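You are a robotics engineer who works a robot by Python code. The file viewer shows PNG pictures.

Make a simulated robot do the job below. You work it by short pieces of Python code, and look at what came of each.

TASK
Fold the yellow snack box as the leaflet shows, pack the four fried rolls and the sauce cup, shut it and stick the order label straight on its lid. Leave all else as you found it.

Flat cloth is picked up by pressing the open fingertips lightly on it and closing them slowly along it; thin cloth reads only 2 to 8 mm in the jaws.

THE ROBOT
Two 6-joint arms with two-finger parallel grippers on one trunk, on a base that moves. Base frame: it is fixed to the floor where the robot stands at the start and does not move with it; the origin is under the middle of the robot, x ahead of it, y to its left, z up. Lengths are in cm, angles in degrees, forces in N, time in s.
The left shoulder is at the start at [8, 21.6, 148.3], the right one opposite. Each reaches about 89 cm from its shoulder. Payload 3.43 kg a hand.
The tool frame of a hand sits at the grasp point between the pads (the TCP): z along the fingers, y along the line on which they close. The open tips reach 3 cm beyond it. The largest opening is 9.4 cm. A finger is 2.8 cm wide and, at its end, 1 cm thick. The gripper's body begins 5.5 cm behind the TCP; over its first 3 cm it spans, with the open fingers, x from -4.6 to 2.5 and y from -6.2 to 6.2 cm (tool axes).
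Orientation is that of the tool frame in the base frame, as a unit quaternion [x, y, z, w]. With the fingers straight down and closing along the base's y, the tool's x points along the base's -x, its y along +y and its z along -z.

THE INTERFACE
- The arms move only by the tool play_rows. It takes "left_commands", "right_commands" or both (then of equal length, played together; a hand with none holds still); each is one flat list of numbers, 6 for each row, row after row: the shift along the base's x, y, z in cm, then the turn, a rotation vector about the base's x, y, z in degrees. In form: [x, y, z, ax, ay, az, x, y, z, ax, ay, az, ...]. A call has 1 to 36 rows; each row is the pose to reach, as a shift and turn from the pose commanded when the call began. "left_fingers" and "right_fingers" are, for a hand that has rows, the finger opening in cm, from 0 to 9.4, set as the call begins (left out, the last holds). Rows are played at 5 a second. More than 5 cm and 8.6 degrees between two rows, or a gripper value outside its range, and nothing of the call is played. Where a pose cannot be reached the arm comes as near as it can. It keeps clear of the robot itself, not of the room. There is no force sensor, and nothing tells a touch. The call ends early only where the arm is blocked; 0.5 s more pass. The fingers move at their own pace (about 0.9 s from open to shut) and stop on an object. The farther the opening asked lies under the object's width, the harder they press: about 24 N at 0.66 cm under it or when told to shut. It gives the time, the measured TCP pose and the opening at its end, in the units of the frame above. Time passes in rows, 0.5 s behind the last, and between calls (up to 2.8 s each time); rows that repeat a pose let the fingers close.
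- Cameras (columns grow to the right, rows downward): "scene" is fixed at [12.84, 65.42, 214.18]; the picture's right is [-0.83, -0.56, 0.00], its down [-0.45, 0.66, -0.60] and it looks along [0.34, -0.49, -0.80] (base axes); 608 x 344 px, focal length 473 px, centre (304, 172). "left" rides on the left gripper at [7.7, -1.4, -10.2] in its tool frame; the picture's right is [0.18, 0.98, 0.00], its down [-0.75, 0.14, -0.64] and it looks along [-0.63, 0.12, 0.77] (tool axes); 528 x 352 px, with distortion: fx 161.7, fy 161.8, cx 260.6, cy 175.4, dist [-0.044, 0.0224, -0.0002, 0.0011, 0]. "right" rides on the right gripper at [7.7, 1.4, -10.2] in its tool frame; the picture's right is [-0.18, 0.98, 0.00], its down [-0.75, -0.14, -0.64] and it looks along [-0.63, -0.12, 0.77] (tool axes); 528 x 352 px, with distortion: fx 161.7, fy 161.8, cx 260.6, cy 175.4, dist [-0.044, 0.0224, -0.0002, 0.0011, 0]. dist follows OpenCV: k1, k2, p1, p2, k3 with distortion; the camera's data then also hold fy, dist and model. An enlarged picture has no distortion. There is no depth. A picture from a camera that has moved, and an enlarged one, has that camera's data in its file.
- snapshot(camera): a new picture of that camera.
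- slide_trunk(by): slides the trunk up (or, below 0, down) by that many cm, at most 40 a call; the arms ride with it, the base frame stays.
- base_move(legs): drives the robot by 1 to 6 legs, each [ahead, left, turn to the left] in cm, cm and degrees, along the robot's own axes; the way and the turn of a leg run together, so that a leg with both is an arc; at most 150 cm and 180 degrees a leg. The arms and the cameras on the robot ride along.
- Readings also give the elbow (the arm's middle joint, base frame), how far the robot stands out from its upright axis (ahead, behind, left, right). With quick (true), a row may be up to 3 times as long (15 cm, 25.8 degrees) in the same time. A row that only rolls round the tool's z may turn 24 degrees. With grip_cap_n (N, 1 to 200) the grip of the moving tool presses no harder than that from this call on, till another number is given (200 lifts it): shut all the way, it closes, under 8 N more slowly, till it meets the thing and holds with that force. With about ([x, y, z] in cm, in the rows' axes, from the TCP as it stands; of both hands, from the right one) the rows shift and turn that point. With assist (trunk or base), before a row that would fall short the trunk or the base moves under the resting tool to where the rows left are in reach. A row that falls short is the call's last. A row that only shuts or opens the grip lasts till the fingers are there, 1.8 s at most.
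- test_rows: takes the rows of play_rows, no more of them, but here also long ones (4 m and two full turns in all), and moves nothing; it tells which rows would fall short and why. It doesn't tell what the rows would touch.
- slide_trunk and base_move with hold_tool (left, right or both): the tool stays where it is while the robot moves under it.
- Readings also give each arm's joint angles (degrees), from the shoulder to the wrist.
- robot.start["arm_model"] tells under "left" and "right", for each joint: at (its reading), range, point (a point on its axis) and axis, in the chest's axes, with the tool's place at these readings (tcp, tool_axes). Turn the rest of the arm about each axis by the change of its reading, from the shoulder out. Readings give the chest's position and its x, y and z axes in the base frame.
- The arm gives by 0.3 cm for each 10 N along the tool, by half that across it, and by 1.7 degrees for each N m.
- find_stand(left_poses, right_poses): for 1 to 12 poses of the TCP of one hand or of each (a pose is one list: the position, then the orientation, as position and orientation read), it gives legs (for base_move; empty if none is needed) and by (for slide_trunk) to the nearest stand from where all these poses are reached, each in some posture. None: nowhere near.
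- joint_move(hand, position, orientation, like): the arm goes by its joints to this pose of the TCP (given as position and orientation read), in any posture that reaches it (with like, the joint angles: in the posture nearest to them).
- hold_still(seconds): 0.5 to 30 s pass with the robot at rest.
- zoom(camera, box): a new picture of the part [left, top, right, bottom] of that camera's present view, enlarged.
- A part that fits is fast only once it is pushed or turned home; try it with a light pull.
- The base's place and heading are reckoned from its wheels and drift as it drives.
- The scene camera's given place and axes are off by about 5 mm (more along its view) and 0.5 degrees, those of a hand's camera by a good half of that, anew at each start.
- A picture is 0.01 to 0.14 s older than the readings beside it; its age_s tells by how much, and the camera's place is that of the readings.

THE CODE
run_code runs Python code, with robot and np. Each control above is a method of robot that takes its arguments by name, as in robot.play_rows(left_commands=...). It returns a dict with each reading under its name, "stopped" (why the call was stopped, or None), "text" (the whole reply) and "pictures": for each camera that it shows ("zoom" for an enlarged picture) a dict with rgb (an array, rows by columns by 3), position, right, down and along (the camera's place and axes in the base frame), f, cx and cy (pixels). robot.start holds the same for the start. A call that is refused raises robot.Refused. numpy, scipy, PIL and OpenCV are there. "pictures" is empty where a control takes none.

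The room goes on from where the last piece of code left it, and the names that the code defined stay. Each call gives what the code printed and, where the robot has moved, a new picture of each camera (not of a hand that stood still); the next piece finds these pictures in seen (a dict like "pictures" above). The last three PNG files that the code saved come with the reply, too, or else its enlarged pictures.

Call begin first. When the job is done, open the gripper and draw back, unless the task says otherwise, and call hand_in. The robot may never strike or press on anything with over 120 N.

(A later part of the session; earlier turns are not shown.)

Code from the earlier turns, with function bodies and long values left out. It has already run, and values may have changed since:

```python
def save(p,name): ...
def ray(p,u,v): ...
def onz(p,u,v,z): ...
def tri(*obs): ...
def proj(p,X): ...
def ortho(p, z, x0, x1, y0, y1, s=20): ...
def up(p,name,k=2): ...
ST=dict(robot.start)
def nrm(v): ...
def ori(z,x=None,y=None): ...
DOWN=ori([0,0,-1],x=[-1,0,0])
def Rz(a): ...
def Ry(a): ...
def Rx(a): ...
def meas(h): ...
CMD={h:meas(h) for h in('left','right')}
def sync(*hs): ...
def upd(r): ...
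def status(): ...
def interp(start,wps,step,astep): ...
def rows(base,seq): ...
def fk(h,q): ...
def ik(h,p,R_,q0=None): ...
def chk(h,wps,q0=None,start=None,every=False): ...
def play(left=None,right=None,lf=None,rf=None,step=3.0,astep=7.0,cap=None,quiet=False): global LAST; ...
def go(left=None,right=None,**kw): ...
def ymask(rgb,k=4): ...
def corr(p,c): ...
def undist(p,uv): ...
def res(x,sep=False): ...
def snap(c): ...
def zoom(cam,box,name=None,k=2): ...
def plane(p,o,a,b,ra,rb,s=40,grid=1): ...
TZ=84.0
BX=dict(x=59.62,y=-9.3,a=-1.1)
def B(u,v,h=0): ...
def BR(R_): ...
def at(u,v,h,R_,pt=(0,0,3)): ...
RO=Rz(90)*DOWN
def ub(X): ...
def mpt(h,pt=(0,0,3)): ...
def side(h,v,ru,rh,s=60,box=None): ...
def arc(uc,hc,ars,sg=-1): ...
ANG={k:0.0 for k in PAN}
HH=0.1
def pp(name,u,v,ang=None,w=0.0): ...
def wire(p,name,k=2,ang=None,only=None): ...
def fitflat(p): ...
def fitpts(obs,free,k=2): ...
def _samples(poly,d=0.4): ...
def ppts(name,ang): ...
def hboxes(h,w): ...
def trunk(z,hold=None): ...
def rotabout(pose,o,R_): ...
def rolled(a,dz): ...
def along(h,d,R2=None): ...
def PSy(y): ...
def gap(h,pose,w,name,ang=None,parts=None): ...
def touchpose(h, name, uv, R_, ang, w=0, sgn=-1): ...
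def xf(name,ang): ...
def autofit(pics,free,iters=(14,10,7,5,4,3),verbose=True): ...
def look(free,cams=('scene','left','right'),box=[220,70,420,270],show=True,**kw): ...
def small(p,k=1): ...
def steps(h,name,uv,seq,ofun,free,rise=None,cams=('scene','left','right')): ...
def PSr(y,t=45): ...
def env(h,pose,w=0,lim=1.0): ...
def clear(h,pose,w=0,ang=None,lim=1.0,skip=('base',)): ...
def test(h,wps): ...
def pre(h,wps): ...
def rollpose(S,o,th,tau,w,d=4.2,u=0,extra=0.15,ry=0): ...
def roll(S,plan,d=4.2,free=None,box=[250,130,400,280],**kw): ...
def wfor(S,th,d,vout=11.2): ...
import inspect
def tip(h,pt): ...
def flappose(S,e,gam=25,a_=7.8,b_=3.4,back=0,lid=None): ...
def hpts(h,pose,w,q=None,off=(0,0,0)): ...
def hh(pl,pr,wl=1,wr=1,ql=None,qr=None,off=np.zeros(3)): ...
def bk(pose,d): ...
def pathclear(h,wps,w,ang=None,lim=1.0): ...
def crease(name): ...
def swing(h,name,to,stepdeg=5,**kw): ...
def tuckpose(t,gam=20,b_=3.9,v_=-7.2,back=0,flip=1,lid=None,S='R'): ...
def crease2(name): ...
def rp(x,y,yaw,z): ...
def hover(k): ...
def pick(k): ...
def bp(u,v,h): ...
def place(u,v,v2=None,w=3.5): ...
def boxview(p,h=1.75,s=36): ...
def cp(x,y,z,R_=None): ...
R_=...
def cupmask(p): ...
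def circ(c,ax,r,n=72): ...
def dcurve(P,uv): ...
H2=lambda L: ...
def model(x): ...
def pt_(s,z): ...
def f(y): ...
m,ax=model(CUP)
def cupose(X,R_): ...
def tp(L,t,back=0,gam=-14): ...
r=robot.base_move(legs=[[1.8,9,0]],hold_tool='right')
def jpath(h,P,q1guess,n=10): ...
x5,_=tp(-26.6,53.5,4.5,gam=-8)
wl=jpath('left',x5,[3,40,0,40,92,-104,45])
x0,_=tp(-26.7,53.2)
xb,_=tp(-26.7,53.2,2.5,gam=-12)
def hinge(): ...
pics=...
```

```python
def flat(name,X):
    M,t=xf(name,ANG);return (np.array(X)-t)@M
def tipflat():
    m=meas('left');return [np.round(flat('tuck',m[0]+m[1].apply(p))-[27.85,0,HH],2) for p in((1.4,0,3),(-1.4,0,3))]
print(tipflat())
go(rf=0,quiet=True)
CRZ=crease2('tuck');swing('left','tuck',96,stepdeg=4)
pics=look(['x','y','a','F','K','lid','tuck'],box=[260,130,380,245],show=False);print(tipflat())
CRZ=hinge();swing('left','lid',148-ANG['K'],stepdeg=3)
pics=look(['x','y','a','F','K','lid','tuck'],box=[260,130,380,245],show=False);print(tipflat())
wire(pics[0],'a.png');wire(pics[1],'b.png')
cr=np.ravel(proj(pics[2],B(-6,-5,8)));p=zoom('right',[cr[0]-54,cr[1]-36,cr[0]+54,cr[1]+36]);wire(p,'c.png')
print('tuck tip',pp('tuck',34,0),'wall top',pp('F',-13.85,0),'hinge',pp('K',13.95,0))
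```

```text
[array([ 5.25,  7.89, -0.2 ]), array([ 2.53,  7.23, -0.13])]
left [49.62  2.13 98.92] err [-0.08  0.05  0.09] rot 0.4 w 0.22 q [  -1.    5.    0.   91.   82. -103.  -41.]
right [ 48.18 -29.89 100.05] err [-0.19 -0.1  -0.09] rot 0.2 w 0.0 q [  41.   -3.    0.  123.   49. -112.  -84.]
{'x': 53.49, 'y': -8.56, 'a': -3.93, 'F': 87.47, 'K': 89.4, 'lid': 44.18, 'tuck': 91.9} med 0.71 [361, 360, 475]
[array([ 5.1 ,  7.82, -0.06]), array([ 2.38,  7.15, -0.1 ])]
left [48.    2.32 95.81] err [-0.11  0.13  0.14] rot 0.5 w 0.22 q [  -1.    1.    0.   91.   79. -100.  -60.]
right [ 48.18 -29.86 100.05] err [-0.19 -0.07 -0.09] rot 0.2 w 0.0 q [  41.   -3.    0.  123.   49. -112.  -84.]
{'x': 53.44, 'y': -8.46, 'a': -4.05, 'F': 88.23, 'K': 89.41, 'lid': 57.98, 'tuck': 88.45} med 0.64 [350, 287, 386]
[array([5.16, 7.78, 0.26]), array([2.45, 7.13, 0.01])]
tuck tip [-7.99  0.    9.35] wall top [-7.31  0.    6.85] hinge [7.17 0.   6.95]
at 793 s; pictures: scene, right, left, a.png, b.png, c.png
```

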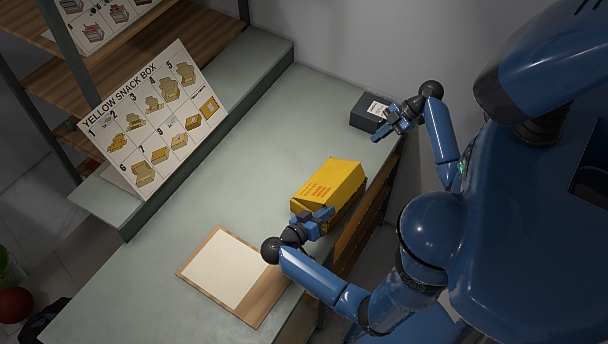

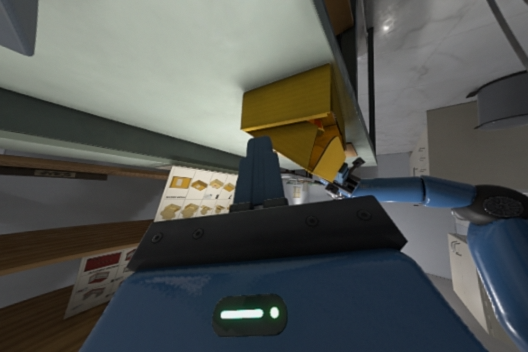

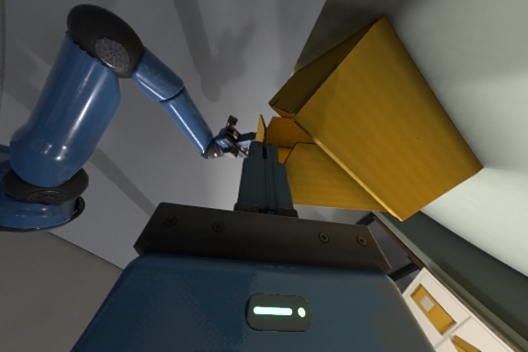

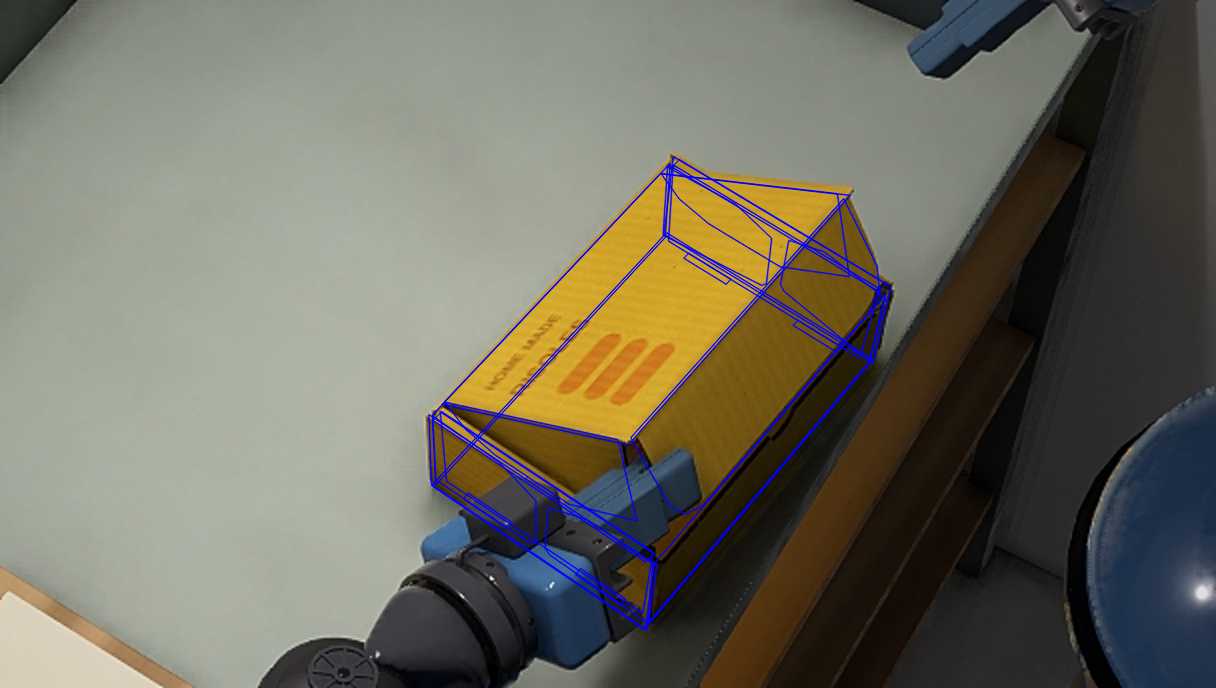

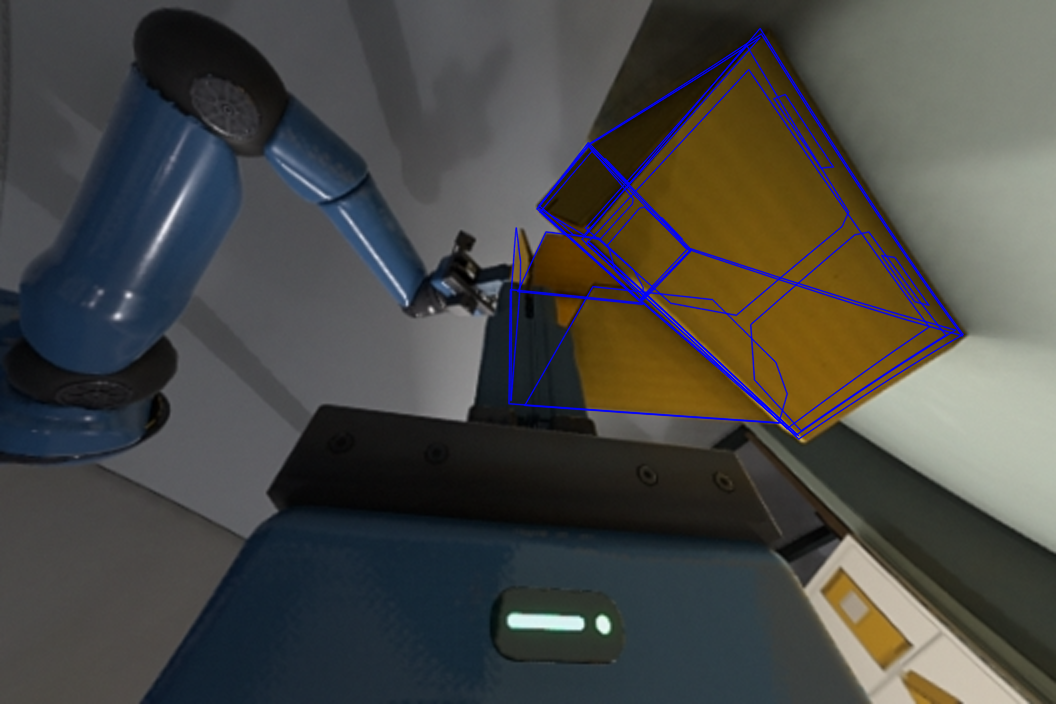

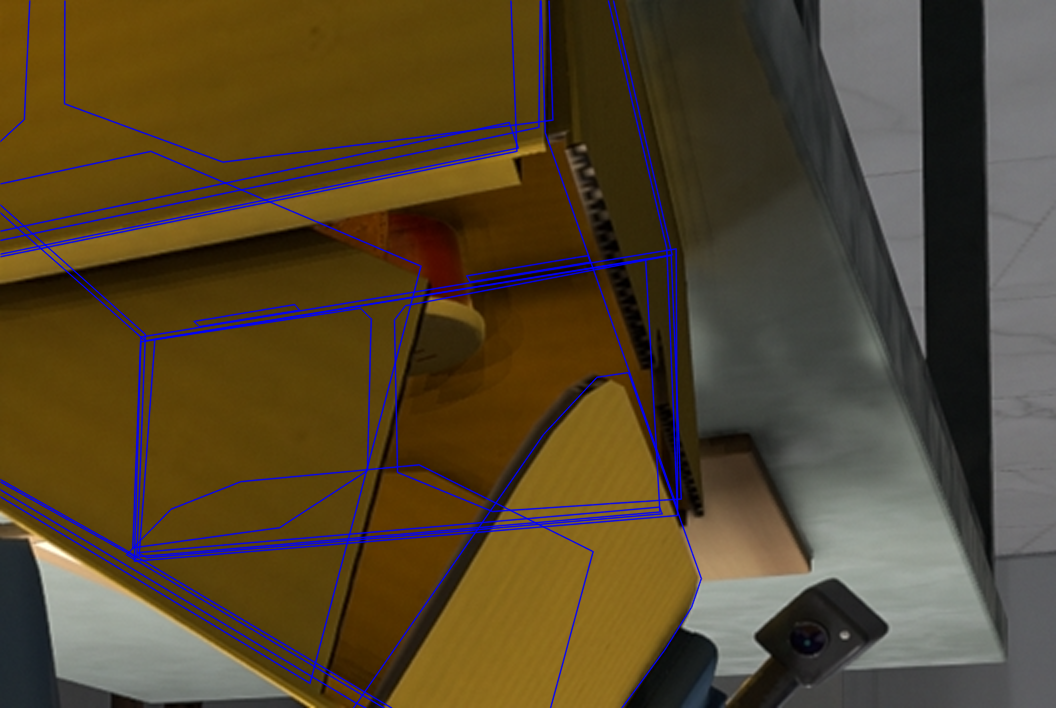

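```python
pR=p
def onh(p,uv,h): 
    X=onz(p,uv,TZ+h) if False else None
    o=np.array(p['position']);d=ray(p,uv);d=np.ravel(d[1] if isinstance(d,tuple) else d);return ub(o+d*(B(0,0,h)[2]-o[2])/d[2])
for uv in H2([(577,150),(610,255),(645,360),(690,500)]): print('F top',onh(pR,uv,6.85))
print('cams',ub(pR['position']),ub(pics[1]['position']))
m=meas('left');R_=m[1];g=np.radians(14);eb=R_.apply([np.cos(g),0,np.sin(g)]);ev=R_.apply([-np.sin(g),0,np.cos(g)]);print(eb,ev)
c0=m[0]+R_.apply([1.4,0,3]);print('tuck tip by hand',ub(c0+eb*0.95),'crease',ub(c0-eb*5.2))
p=zoom('left',[235,85,325,145],'a.png');pL=p
p=zoom('scene',[285,175,365,240],'b.png')
```

```text
Traceback (most recent call last):
  File "code159", line 5, in <module>
    for uv in H2([(577,150),(610,255),(645,360),(690,500)]): print('F top',onh(pR,uv,6.85))
                                                                           ~~~^^^^^^^^^^^^
  File "code159", line 4, in onh
    o=np.array(p['position']);d=ray(p,uv);d=np.ravel(d[1] if isinstance(d,tuple) else d);return ub(o+d*(B(0,0,h)[2]-o[2])/d[2])
                                ~~~^^^^^^
TypeError: ray() missing 1 required positional argument: 'v'
at 793 s; pictures: none, as the robot has not moved
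```

```python
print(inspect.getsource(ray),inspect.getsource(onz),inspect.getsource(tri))
def onh(p,uv,h): return ub(onz(p,uv[0],uv[1],B(0,0,h)[2]))
for uv in H2([(577,150),(610,255),(645,360),(690,500)]): print('F top',onh(pR,uv,6.85))
print('cams',ub(pR['position']),ub(pics[1]['position']))
m=meas('left');R_=m[1];g=np.radians(14);eb=R_.apply([np.cos(g),0,np.sin(g)]);ev=R_.apply([-np.sin(g),0,np.cos(g)]);print(eb,ev)
c0=m[0]+R_.apply([1.4,0,3]);print('tuck tip by hand',ub(c0+eb*0.95),'crease',ub(c0-eb*5.2))
p=zoom('left',[235,85,325,145],'a.png');pL=p
p=zoom('scene',[285,175,365,240],'b.png')
```

```text
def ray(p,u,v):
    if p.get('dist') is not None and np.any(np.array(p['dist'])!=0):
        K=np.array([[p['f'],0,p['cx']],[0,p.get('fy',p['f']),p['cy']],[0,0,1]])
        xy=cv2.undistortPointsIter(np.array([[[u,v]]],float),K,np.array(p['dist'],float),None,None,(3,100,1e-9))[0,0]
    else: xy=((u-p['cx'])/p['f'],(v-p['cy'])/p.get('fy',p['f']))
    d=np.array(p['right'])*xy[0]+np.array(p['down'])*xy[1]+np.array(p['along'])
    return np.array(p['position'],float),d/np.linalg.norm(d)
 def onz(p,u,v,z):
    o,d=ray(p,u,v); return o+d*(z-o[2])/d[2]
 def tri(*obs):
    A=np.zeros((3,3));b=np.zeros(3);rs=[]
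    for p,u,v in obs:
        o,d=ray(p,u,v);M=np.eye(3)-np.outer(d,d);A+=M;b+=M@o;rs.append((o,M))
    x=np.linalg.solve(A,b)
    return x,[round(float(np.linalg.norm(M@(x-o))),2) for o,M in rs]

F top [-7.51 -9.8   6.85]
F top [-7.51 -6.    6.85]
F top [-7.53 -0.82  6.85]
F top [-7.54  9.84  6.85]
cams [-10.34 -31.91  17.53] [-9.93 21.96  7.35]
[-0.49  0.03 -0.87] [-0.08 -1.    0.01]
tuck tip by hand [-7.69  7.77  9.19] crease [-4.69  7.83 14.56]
at 793 s; pictures: a.png, b.png
```

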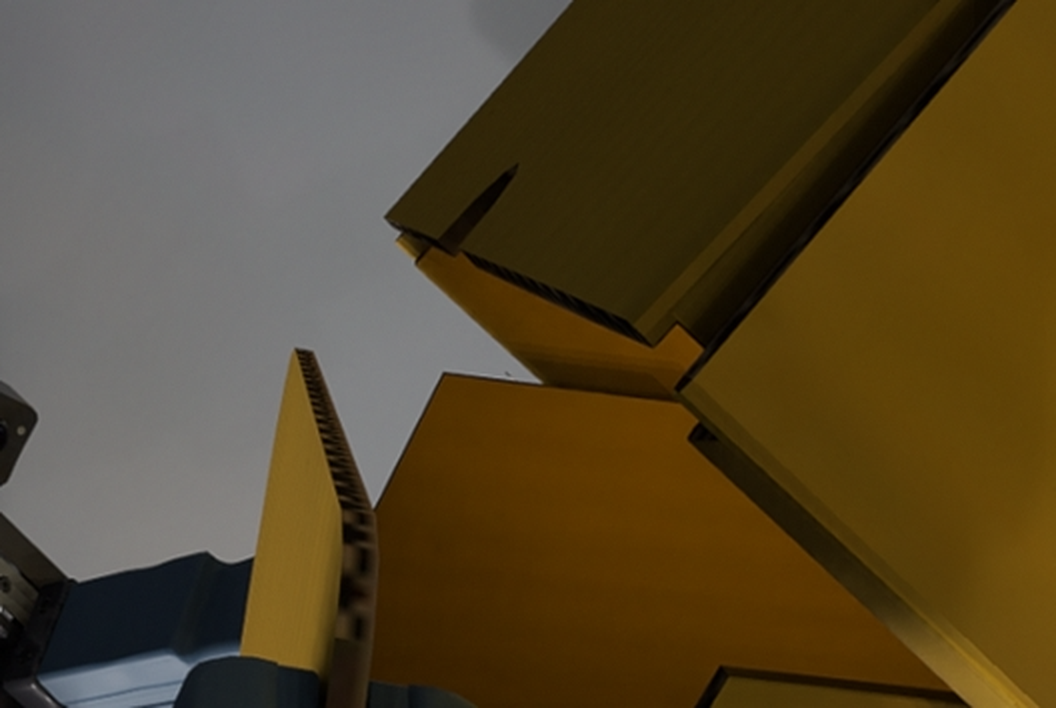

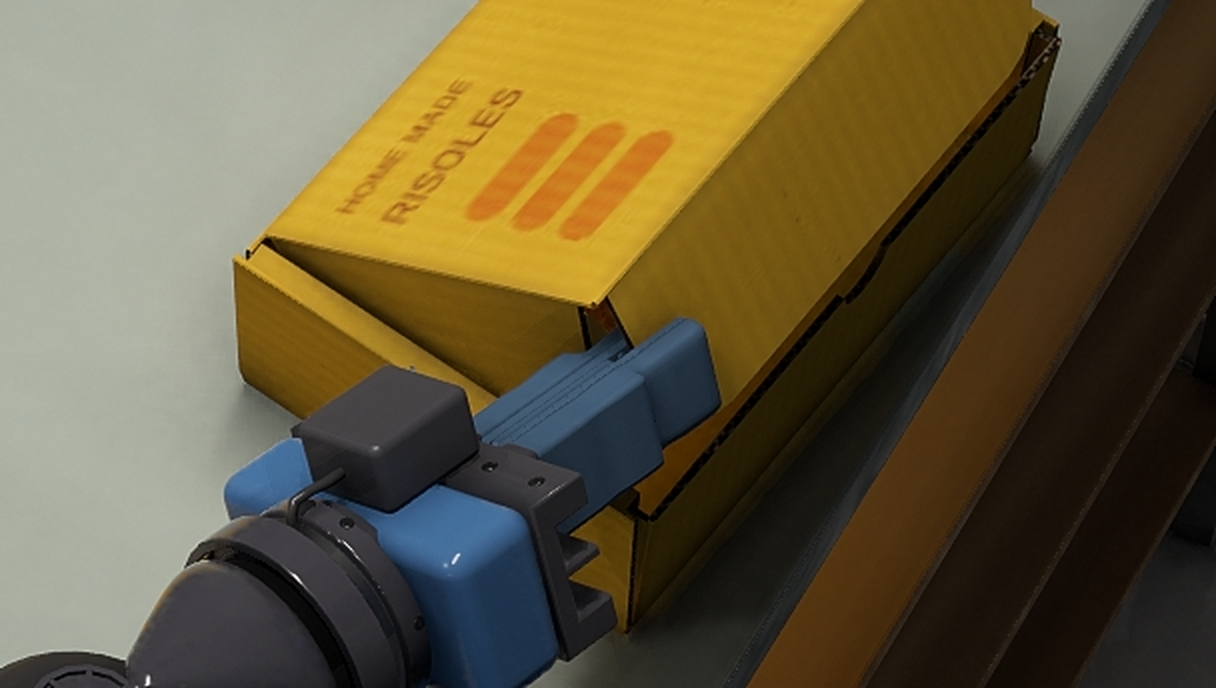

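```python
def onv(p,uv,v):
    o,d=ray(p,*uv);o2=ub(o);d2=ub(o+d)-o2;return o2+d2*(v-o2[1])/d2[1]
for uv,v,n in zip(H2([(303,350),(360,512),(392,222),(645,338)]),(-7.5,7.5,-10.5,10.5),('tip far','tip near','wall far','wall near')): print(n,onv(pL,uv,v))
def byhand():
    m=meas('left');eb=m[1].apply([np.cos(g),0,np.sin(g)]);c0=m[0]+m[1].apply([1.4,0,3]);return c0+eb*0.95,c0-eb*5.2
ANG.update(F=86,tuck=93.5)
CRZ=(byhand()[1],B(0,-1,0)-B(0,0,0));swing('left','tuck',103,stepdeg=2.5)
CRZ=hinge();swing('left','lid',ANG['lid']+4,stepdeg=2)
print([ub(x) for x in byhand()])
pics=look(['x','y','a','K','lid','tuck'],box=[260,130,380,245],show=False)
pL=zoom('left',[235,85,325,145],'a.png');p=zoom('scene',[285,175,365,240],'b.png');pR=zoom('right',[cr[0]-54,cr[1]-36,cr[0]+54,cr[1]+36],'c.png')
```

```text
tip far [-7.4  -7.5   9.07]
tip near [-7.63  7.5   8.82]
wall far [ -7.24 -10.5    6.87]
wall near [-7.45 10.5   6.73]
left [48.46  2.14 95.42] err [-0.15 -0.02 -0.06] rot 0.3 w 0.22 q [ -1.   1.   0.  92.  78. -98. -69.]
right [ 48.23 -29.83 100.05] err [-0.14 -0.04 -0.09] rot 0.2 w 0.0 q [  41.   -3.    0.  123.   49. -112.  -84.]
left [48.21  2.24 94.76] err [-0.11  0.06  0.18] rot 0.3 w 0.22 q [ -1.  -0.   0.  92.  77. -97. -74.]
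right [ 48.22 -29.84 100.06] err [-0.15 -0.05 -0.08] rot 0.2 w 0.0 q [  41.   -3.    0.  123.   49. -112.  -84.]
[array([-6.81,  7.7 ,  7.87]), array([-5.15,  7.77, 13.79])]
{'x': 54.66, 'y': -8.75, 'a': -4.81, 'K': 89.22, 'lid': 63.02, 'tuck': 86.27} med 0.71 [222, 220, 329]
at 796 s; pictures: scene, left, a.png, b.png, c.png
```

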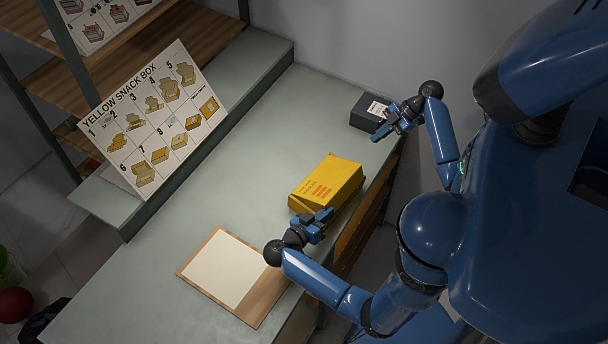

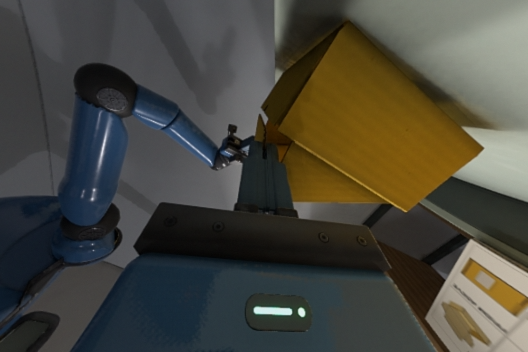

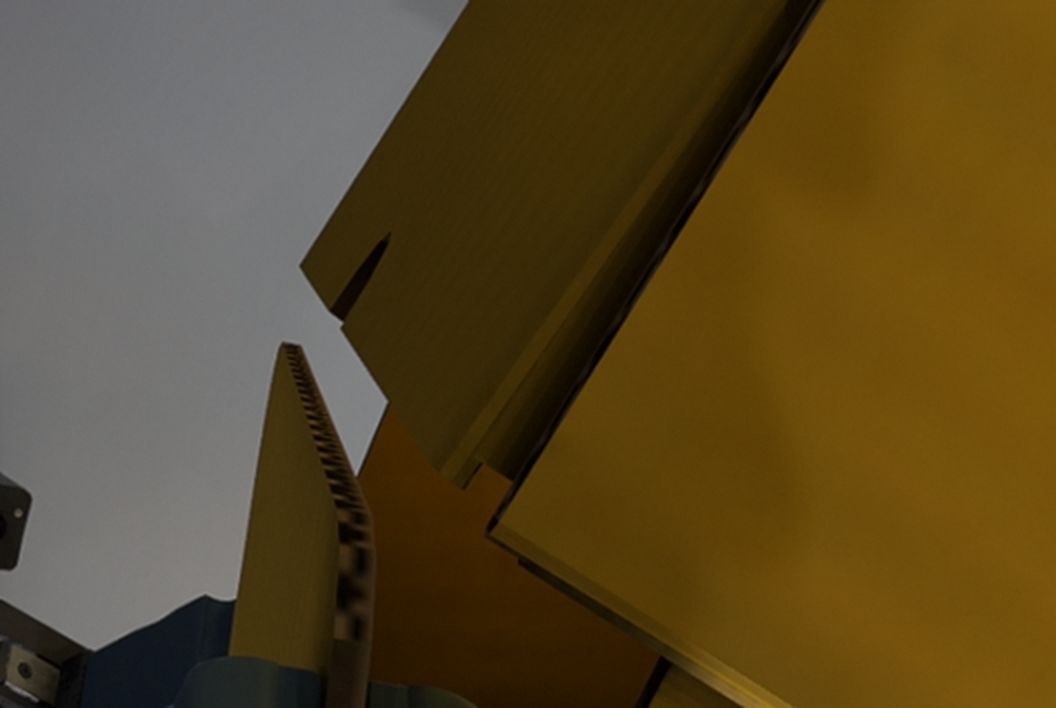

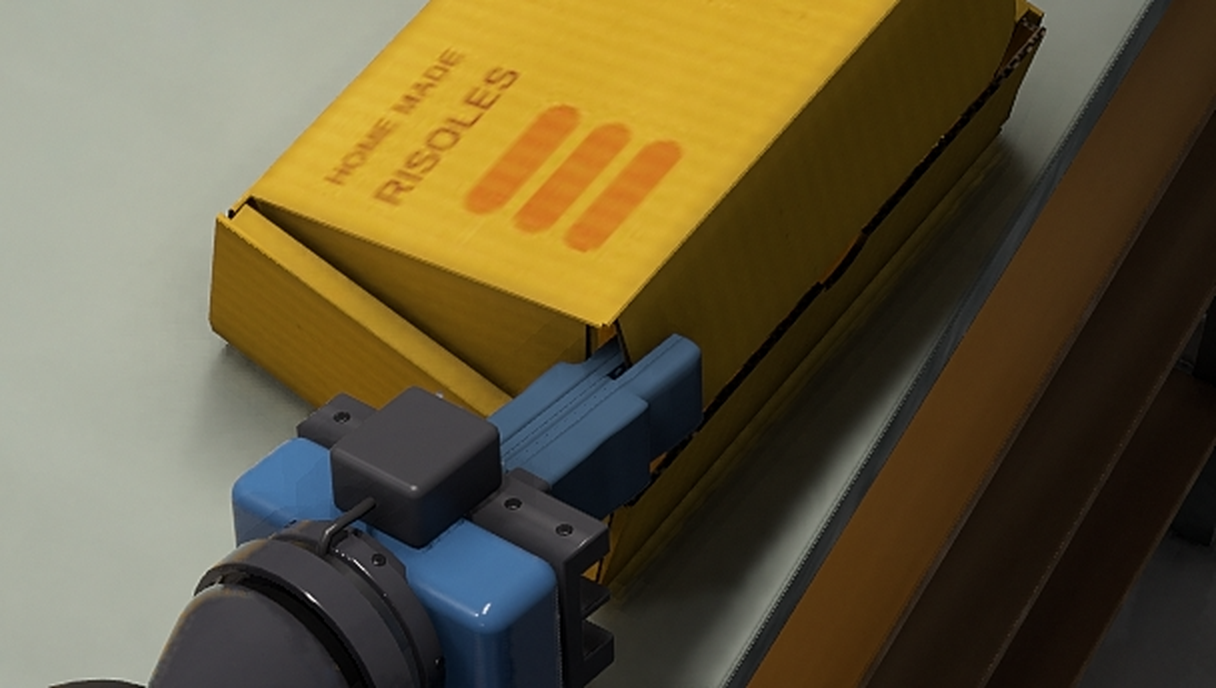

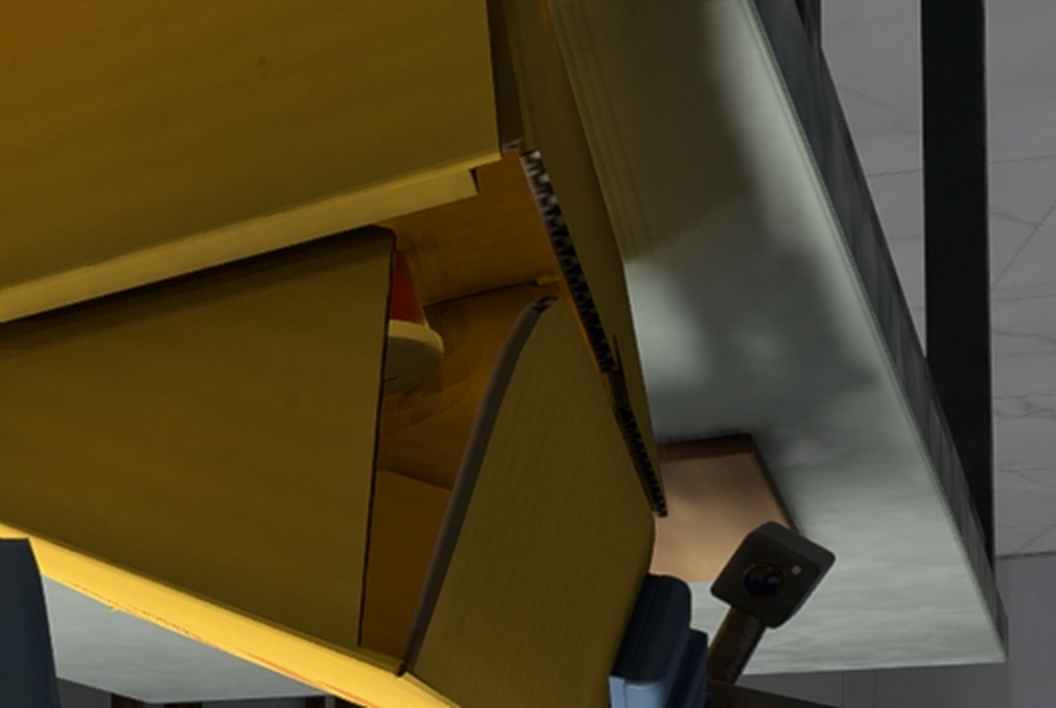

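```python
ANG['lid']=62;swing('left','lid',58,stepdeg=1.5,quiet=True)
ANG['tuck']=103;CRZ=(byhand()[1],CRZ[1]);swing('left','tuck',80,stepdeg=2)
BX.update(x=53.6,y=-8.5,a=-4.1);ANG.update(K=89,lid=58,tuck=80)
pics=look(['x','y','a','F','K','lid','tuck'],box=[260,130,380,245],show=False);wire(pics[0],'a.png');wire(pics[1],'b.png');wire(pics[2],'c.png');print(tipflat())
```

```text
left [47.43  2.27 96.08] err [-0.13  0.04  0.01] rot 0.2 w 0.22 q [  -1.    2.    0.   90.   81. -102.  -47.]
right [ 48.21 -29.84 100.05] err [-0.16 -0.05 -0.09] rot 0.2 w 0.0 q [  41.   -3.    0.  123.   49. -112.  -84.]
{'x': 53.57, 'y': -8.53, 'a': -4.21, 'F': 88.49, 'K': 89.78, 'lid': 58.18, 'tuck': 77.69} med 0.52 [302, 314, 381]
[array([5.22, 7.71, 0.02]), array([ 2.5 ,  7.08, -0.07])]
at 799 s; pictures: scene, left, a.png, b.png, c.png
```

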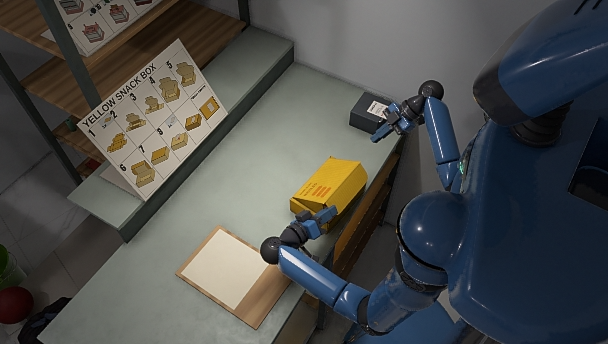

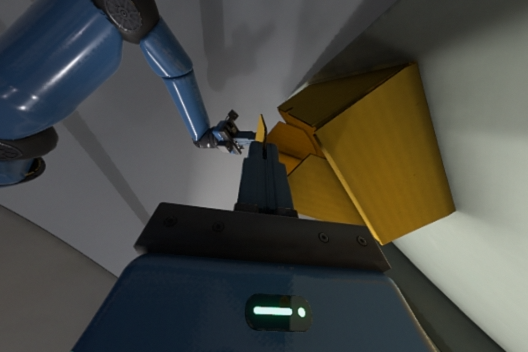

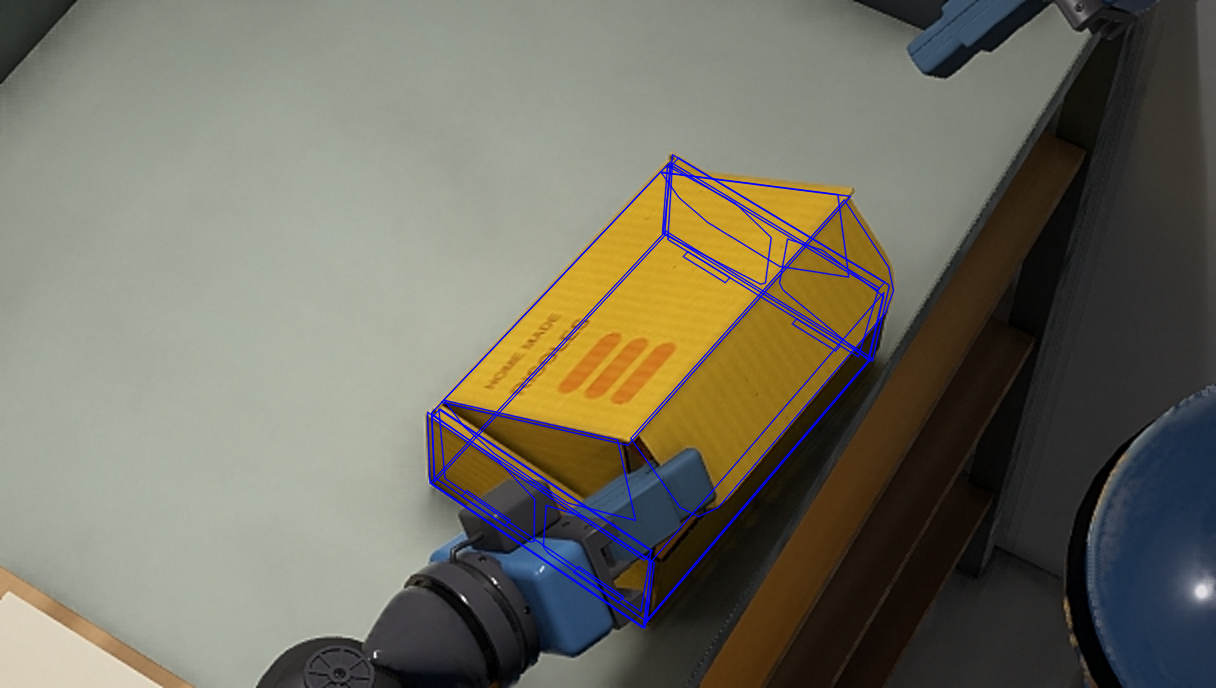

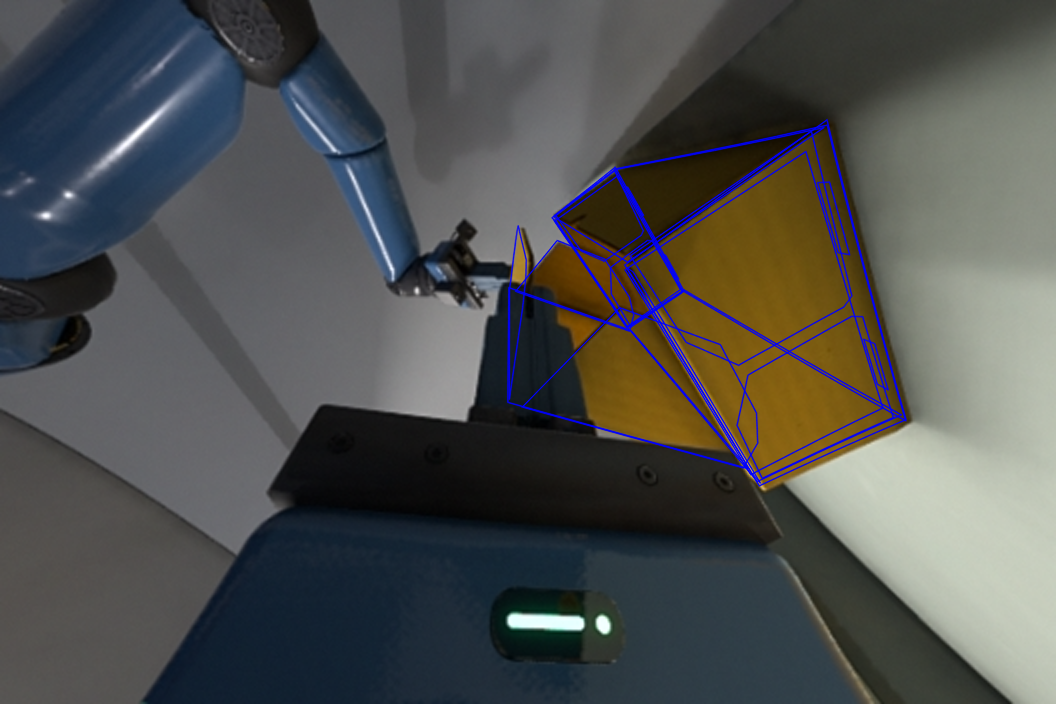

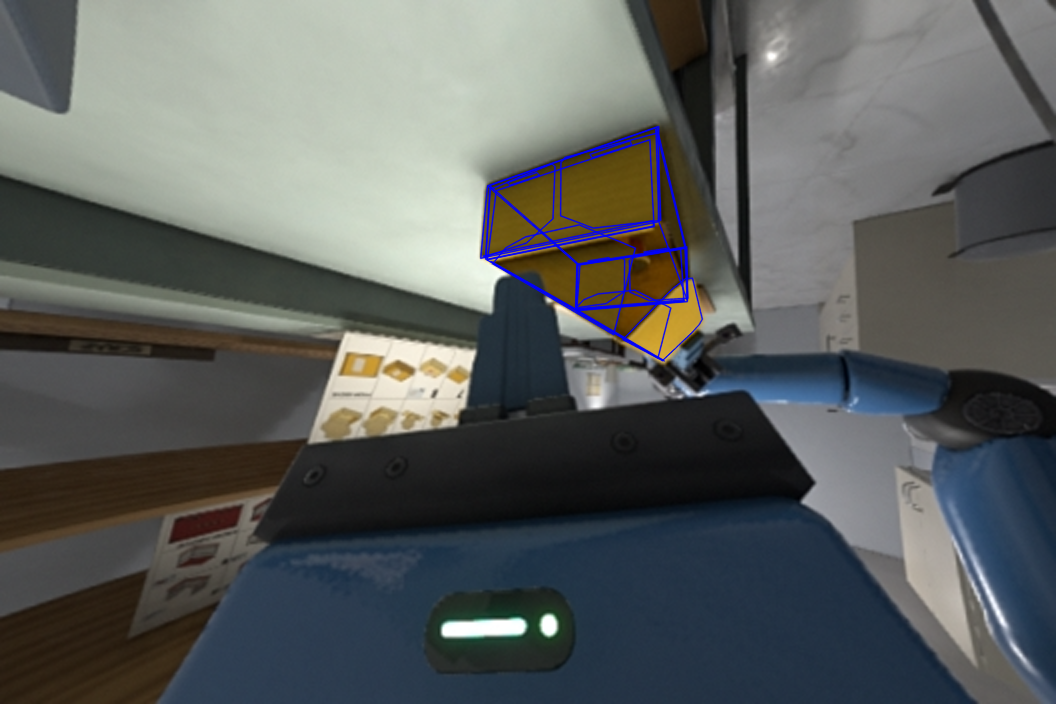

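```python
CRZ=crease2('tuck');swing('left','tuck',58,stepdeg=4,quiet=True)
CRZ=hinge();swing('left','lid',28,stepdeg=3,quiet=True)
go(left=[CMD['left']]*3,lf=1.6,quiet=True);go(left=[bk(CMD['left'],5)],step=1,quiet=True)
ANG.update(K=86,lid=27,tuck=54)
pics=look(['x','y','a','F','K','lid','tuck'],box=[260,130,380,245],show=False);wire(pics[0],'a.png');wire(pics[1],'b.png')
for o3 in((-5,-8,142),(-8,-8,143)):
    off=np.array([o3[0],o3[1],o3[2]-ST['chest position'][2]]);print(o3)
    H=at(1,-10.2,7.1,Rx(25)*RO,(-1.4,0,3));qh,e=ik('right',H[0]-off,H[1],[0,10,0,90,25,-100,-85]);print('holder',np.round(qh),e,clear('right',H,6,{'lid':25}))
    for L,t in((27,54),(45,65),(58,90),(68,103)):
        a={**ANG,'lid':L,'tuck':t};X=pp('tuck',32.6,-2,a,-0.15);P=at(*X,Ry(-35)*DOWN,(-1.4,0,3));q,e=ik('left',P[0]-off,P[1],[-20,0,0,110,-20,-80,20]);print(np.round(X,1),np.round(q),round(e,2),hh(P,H,0,6,q,qh,off),clear('left',P,0,a,lim=0.8))
```

```text
{'x': 53.3, 'y': -8.36, 'a': -4.93, 'F': 88.88, 'K': 91.43, 'lid': 20.2, 'tuck': 90.51} med 0.51 [245, 305, 446]
(-5, -8, 142)
holder [   2.   11.    0.   94.   26. -102.  -81.] 4.9066377019634764e-12 ['tip+/fR 0.1', 'tip+/oR -0.4', 'tip+/sR -0.4', 'tip+/iR -0.1', 'tip-/kR 0.3', 'tip-/oR -0.4', 'tip-/sR -0.4', 'tip-/iR -0.1', 'tip-/eR 0.5']
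[-4.4 -2.  19.9] [-45.   3.   0. 124. -22. -98.  31.] 0.0 [np.float64(9.3), np.float64(19.4), np.float64(9.5), np.float64(14.4)] ['tip+/tuck -0.5', 'tip-/tuck -0.6']
[-7.6 -2.  14.9] [-48.  -4.   0. 122. -23. -91.  37.] 0.0 [np.float64(10.2), np.float64(20.3), np.float64(9.8), np.float64(12.5)] ['tip+/tuck -0.3', 'tip-/tuck -0.3']
[-7.6 -2.  10. ] [-48.  -6.   0. 115. -23. -83.  41.] 0.0 [np.float64(9.0), np.float64(18.5), np.float64(10.2), np.float64(11.0)] ['tip+/tuck 0.1', 'tip-/tuck 0.1']
[-6.9 -2.   7.1] [-47.  -6.   0. 110. -23. -78.  42.] 0.0 [np.float64(8.2), np.float64(17.1), np.float64(11.1), np.float64(10.6)] ['tip+/F -0.1', 'tip+/tuck 0.1', 'tip-/F -0.1', 'tip-/tuck 0.1']
(-8, -8, 143)
holder [  2.  15.   0.  86.  25. -99. -82.] 2.1231397796944074e-10 ['tip+/fR 0.1', 'tip+/oR -0.4', 'tip+/sR -0.4', 'tip+/iR -0.1', 'tip-/kR 0.3', 'tip-/oR -0.4', 'tip-/sR -0.4', 'tip-/iR -0.1', 'tip-/eR 0.5']
[-4.4 -2.  19.9] [-41.   6.   0. 119. -20. -95.  29.] 0.0 [np.float64(9.3), np.float64(19.4), np.float64(9.5), np.float64(13.9)] ['tip+/tuck -0.5', 'tip-/tuck -0.6']
[-7.6 -2.  14.9] [-44.  -1.   0. 118. -21. -88.  35.] 0.0 [np.float64(10.2), np.float64(20.3), np.float64(9.8), np.float64(12.0)] ['tip+/tuck -0.3', 'tip-/tuck -0.3']
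[-7.6 -2.  10. ] [-44.  -3.   0. 111. -22. -80.  38.] 0.0 [np.float64(9.0), np.float64(18.5), np.float64(10.5), np.float64(10.9)] ['tip+/tuck 0.1', 'tip-/tuck 0.1']
[-6.9 -2.   7.1] [-44.  -3.   0. 105. -22. -74.  39.] 0.0 [np.float64(8.2), np.float64(17.1), np.float64(11.5), np.float64(10.7)] ['tip+/F -0.1', 'tip+/tuck 0.1', 'tip-/F -0.1', 'tip-/tuck 0.1']
at 806 s; pictures: scene, left, a.png, b.png
```

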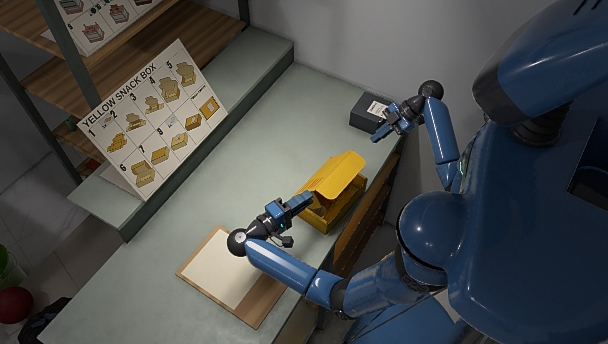

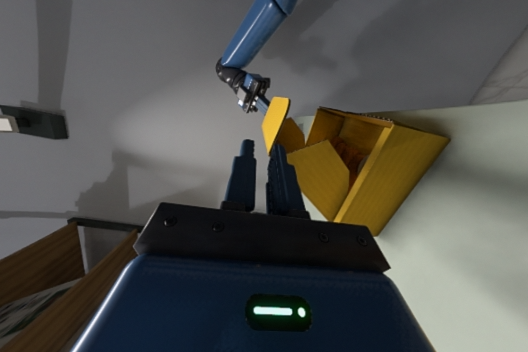

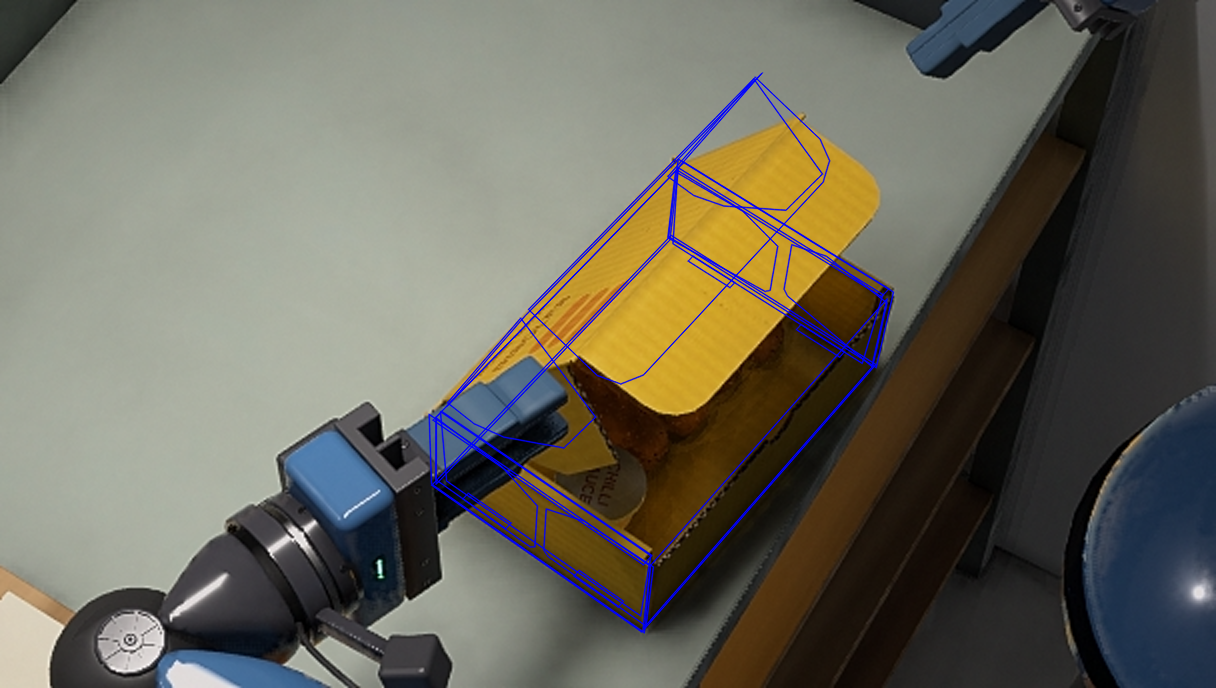

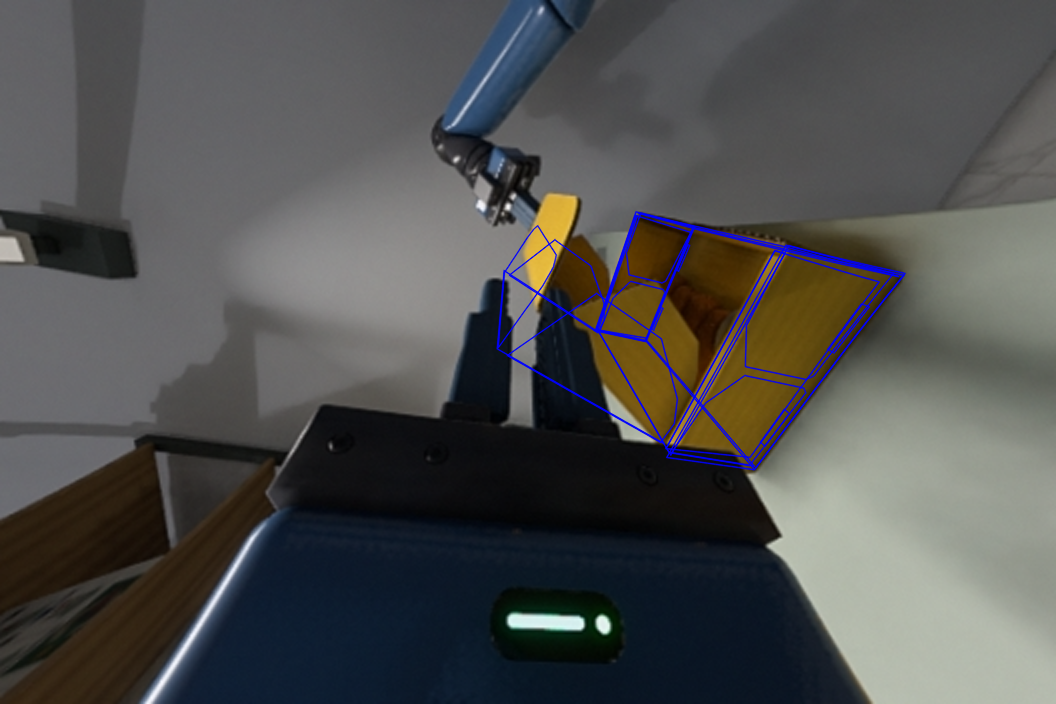

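```python
ANG.update(K=88,lid=40,tuck=56,F=86);BX.update(x=53.4,y=-8.45,a=-4.4);autofit(pics,['x','y','a','K','lid','tuck'])
q0=np.array(ST['left_joint angles'],float)
wl=[bk(CMD['left'],4),(np.array([50,17,104.]),Ry(-35)*Rx(-40)*Rz(10)*DOWN)]
print(pre('left',wl));pathclear('left',wl,1.6,lim=1.5)
go(left=wl,lf=0,cap=20)
trunk(142.5)
r=robot.base_move(legs=[[-6,-8,0]],hold_tool='right');upd(r);sync();print(r['stopped'],ST['chest position'],ST['robot x, y, heading']);status()
pics=look(['x','y','a','F','K','lid','tuck'],box=[260,130,380,245],show=False);wire(pics[0],'a.png');wire(pics[1],'b.png');wire(pics[2],'c.png')
```

```text
{'x': 53.38, 'y': -8.39, 'a': -4.89, 'K': 89.7, 'lid': 36.43, 'tuck': 63.12} med 0.60 [299, 423, 505]
[(array([ 54.6,  10.5, 103.3]), array([   9.,   16.,    0.,   79.,   93., -115.,    7.]), 0.61), (array([ 54.2,  11. , 103.4]), array([  11.,   14.,    0.,   83.,   90., -115.,    7.]), 0.16)]
PRECHECK
  left
  (array([ 54.6,  10.5, 103.3]), array([   9.,   16.,    0.,   79.,   93., -115.,    7.]), 0.61)
  (array([ 54.2,  11. , 103.4]), array([  11.,   14.,    0.,   83.,   90., -115.,    7.]), 0.16)
Traceback (most recent call last):
  File "code164", line 5, in <module>
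    go(left=wl,lf=0,cap=20)
    ~~^^^^^^^^^^^^^^^^^^^^^
  File "code11", line 16, in go
    print('PRECHECK',h,*b[:3],sep='\n  ');raise RuntimeError('precheck')
                                          ^^^^^^^^^^^^^^^^^^^^^^^^^^^^^^
RuntimeError: precheck
at 806 s; pictures: none, as the robot has not moved
```

```python
P=(np.array([50,17,104.]),Ry(-35)*Rx(-40)*Rz(10)*DOWN)
wl=[(CMD['left'][0]+[0,2.5,0.3],Rz(8)*CMD['left'][1]),P]
print(pre('left',wl));pathclear('left',wl,1.6,lim=1.5)
go(left=wl,lf=0,cap=20)
trunk(142.5)
r=robot.base_move(legs=[[-6,-8,0]],hold_tool='right');upd(r);sync();print(r['stopped'],ST['chest position'],ST['robot x, y, heading']);status()
pics=look(['x','y','a','F','K','lid','tuck'],box=[260,130,380,245],show=False);wire(pics[0],'a.png');wire(pics[1],'b.png');wire(pics[2],'c.png')
```

```text
[]
left [ 49.86  17.12 104.16] err [-0.14  0.12  0.16] rot 0.2 w 0.0 q [  17.   -8.    0.  133.   49. -100.    0.]
right [ 48.23 -29.83 100.05] err [-0.14 -0.04 -0.09] rot 0.2 w 0.0 q [  41.   -3.    0.  123.   49. -112.  -84.]
chest [7.56, 1.15, 142.29]
None [1.55, -6.68, 142.22] [1.2, -6.9, -0.1]
left [ 44.04   9.32 108.39] err [0. 0. 0.] rot 0.0 w 0.0 q [  17.   -8.    0.  134.   49. -100.    1.]
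right [ 48.13 -29.64 104.27] err [0. 0. 0.] rot 0.0 w 0.0 q [  23.   -1.    0.  122.   44. -101.  -73.]
{'x': 53.24, 'y': -8.48, 'a': -4.73, 'F': 88.33, 'K': 90.17, 'lid': 35.23, 'tuck': 65.43} med 0.51 [283, 450, 484]
at 812 s; pictures: scene, right, left, a.png, b.png, c.png
```

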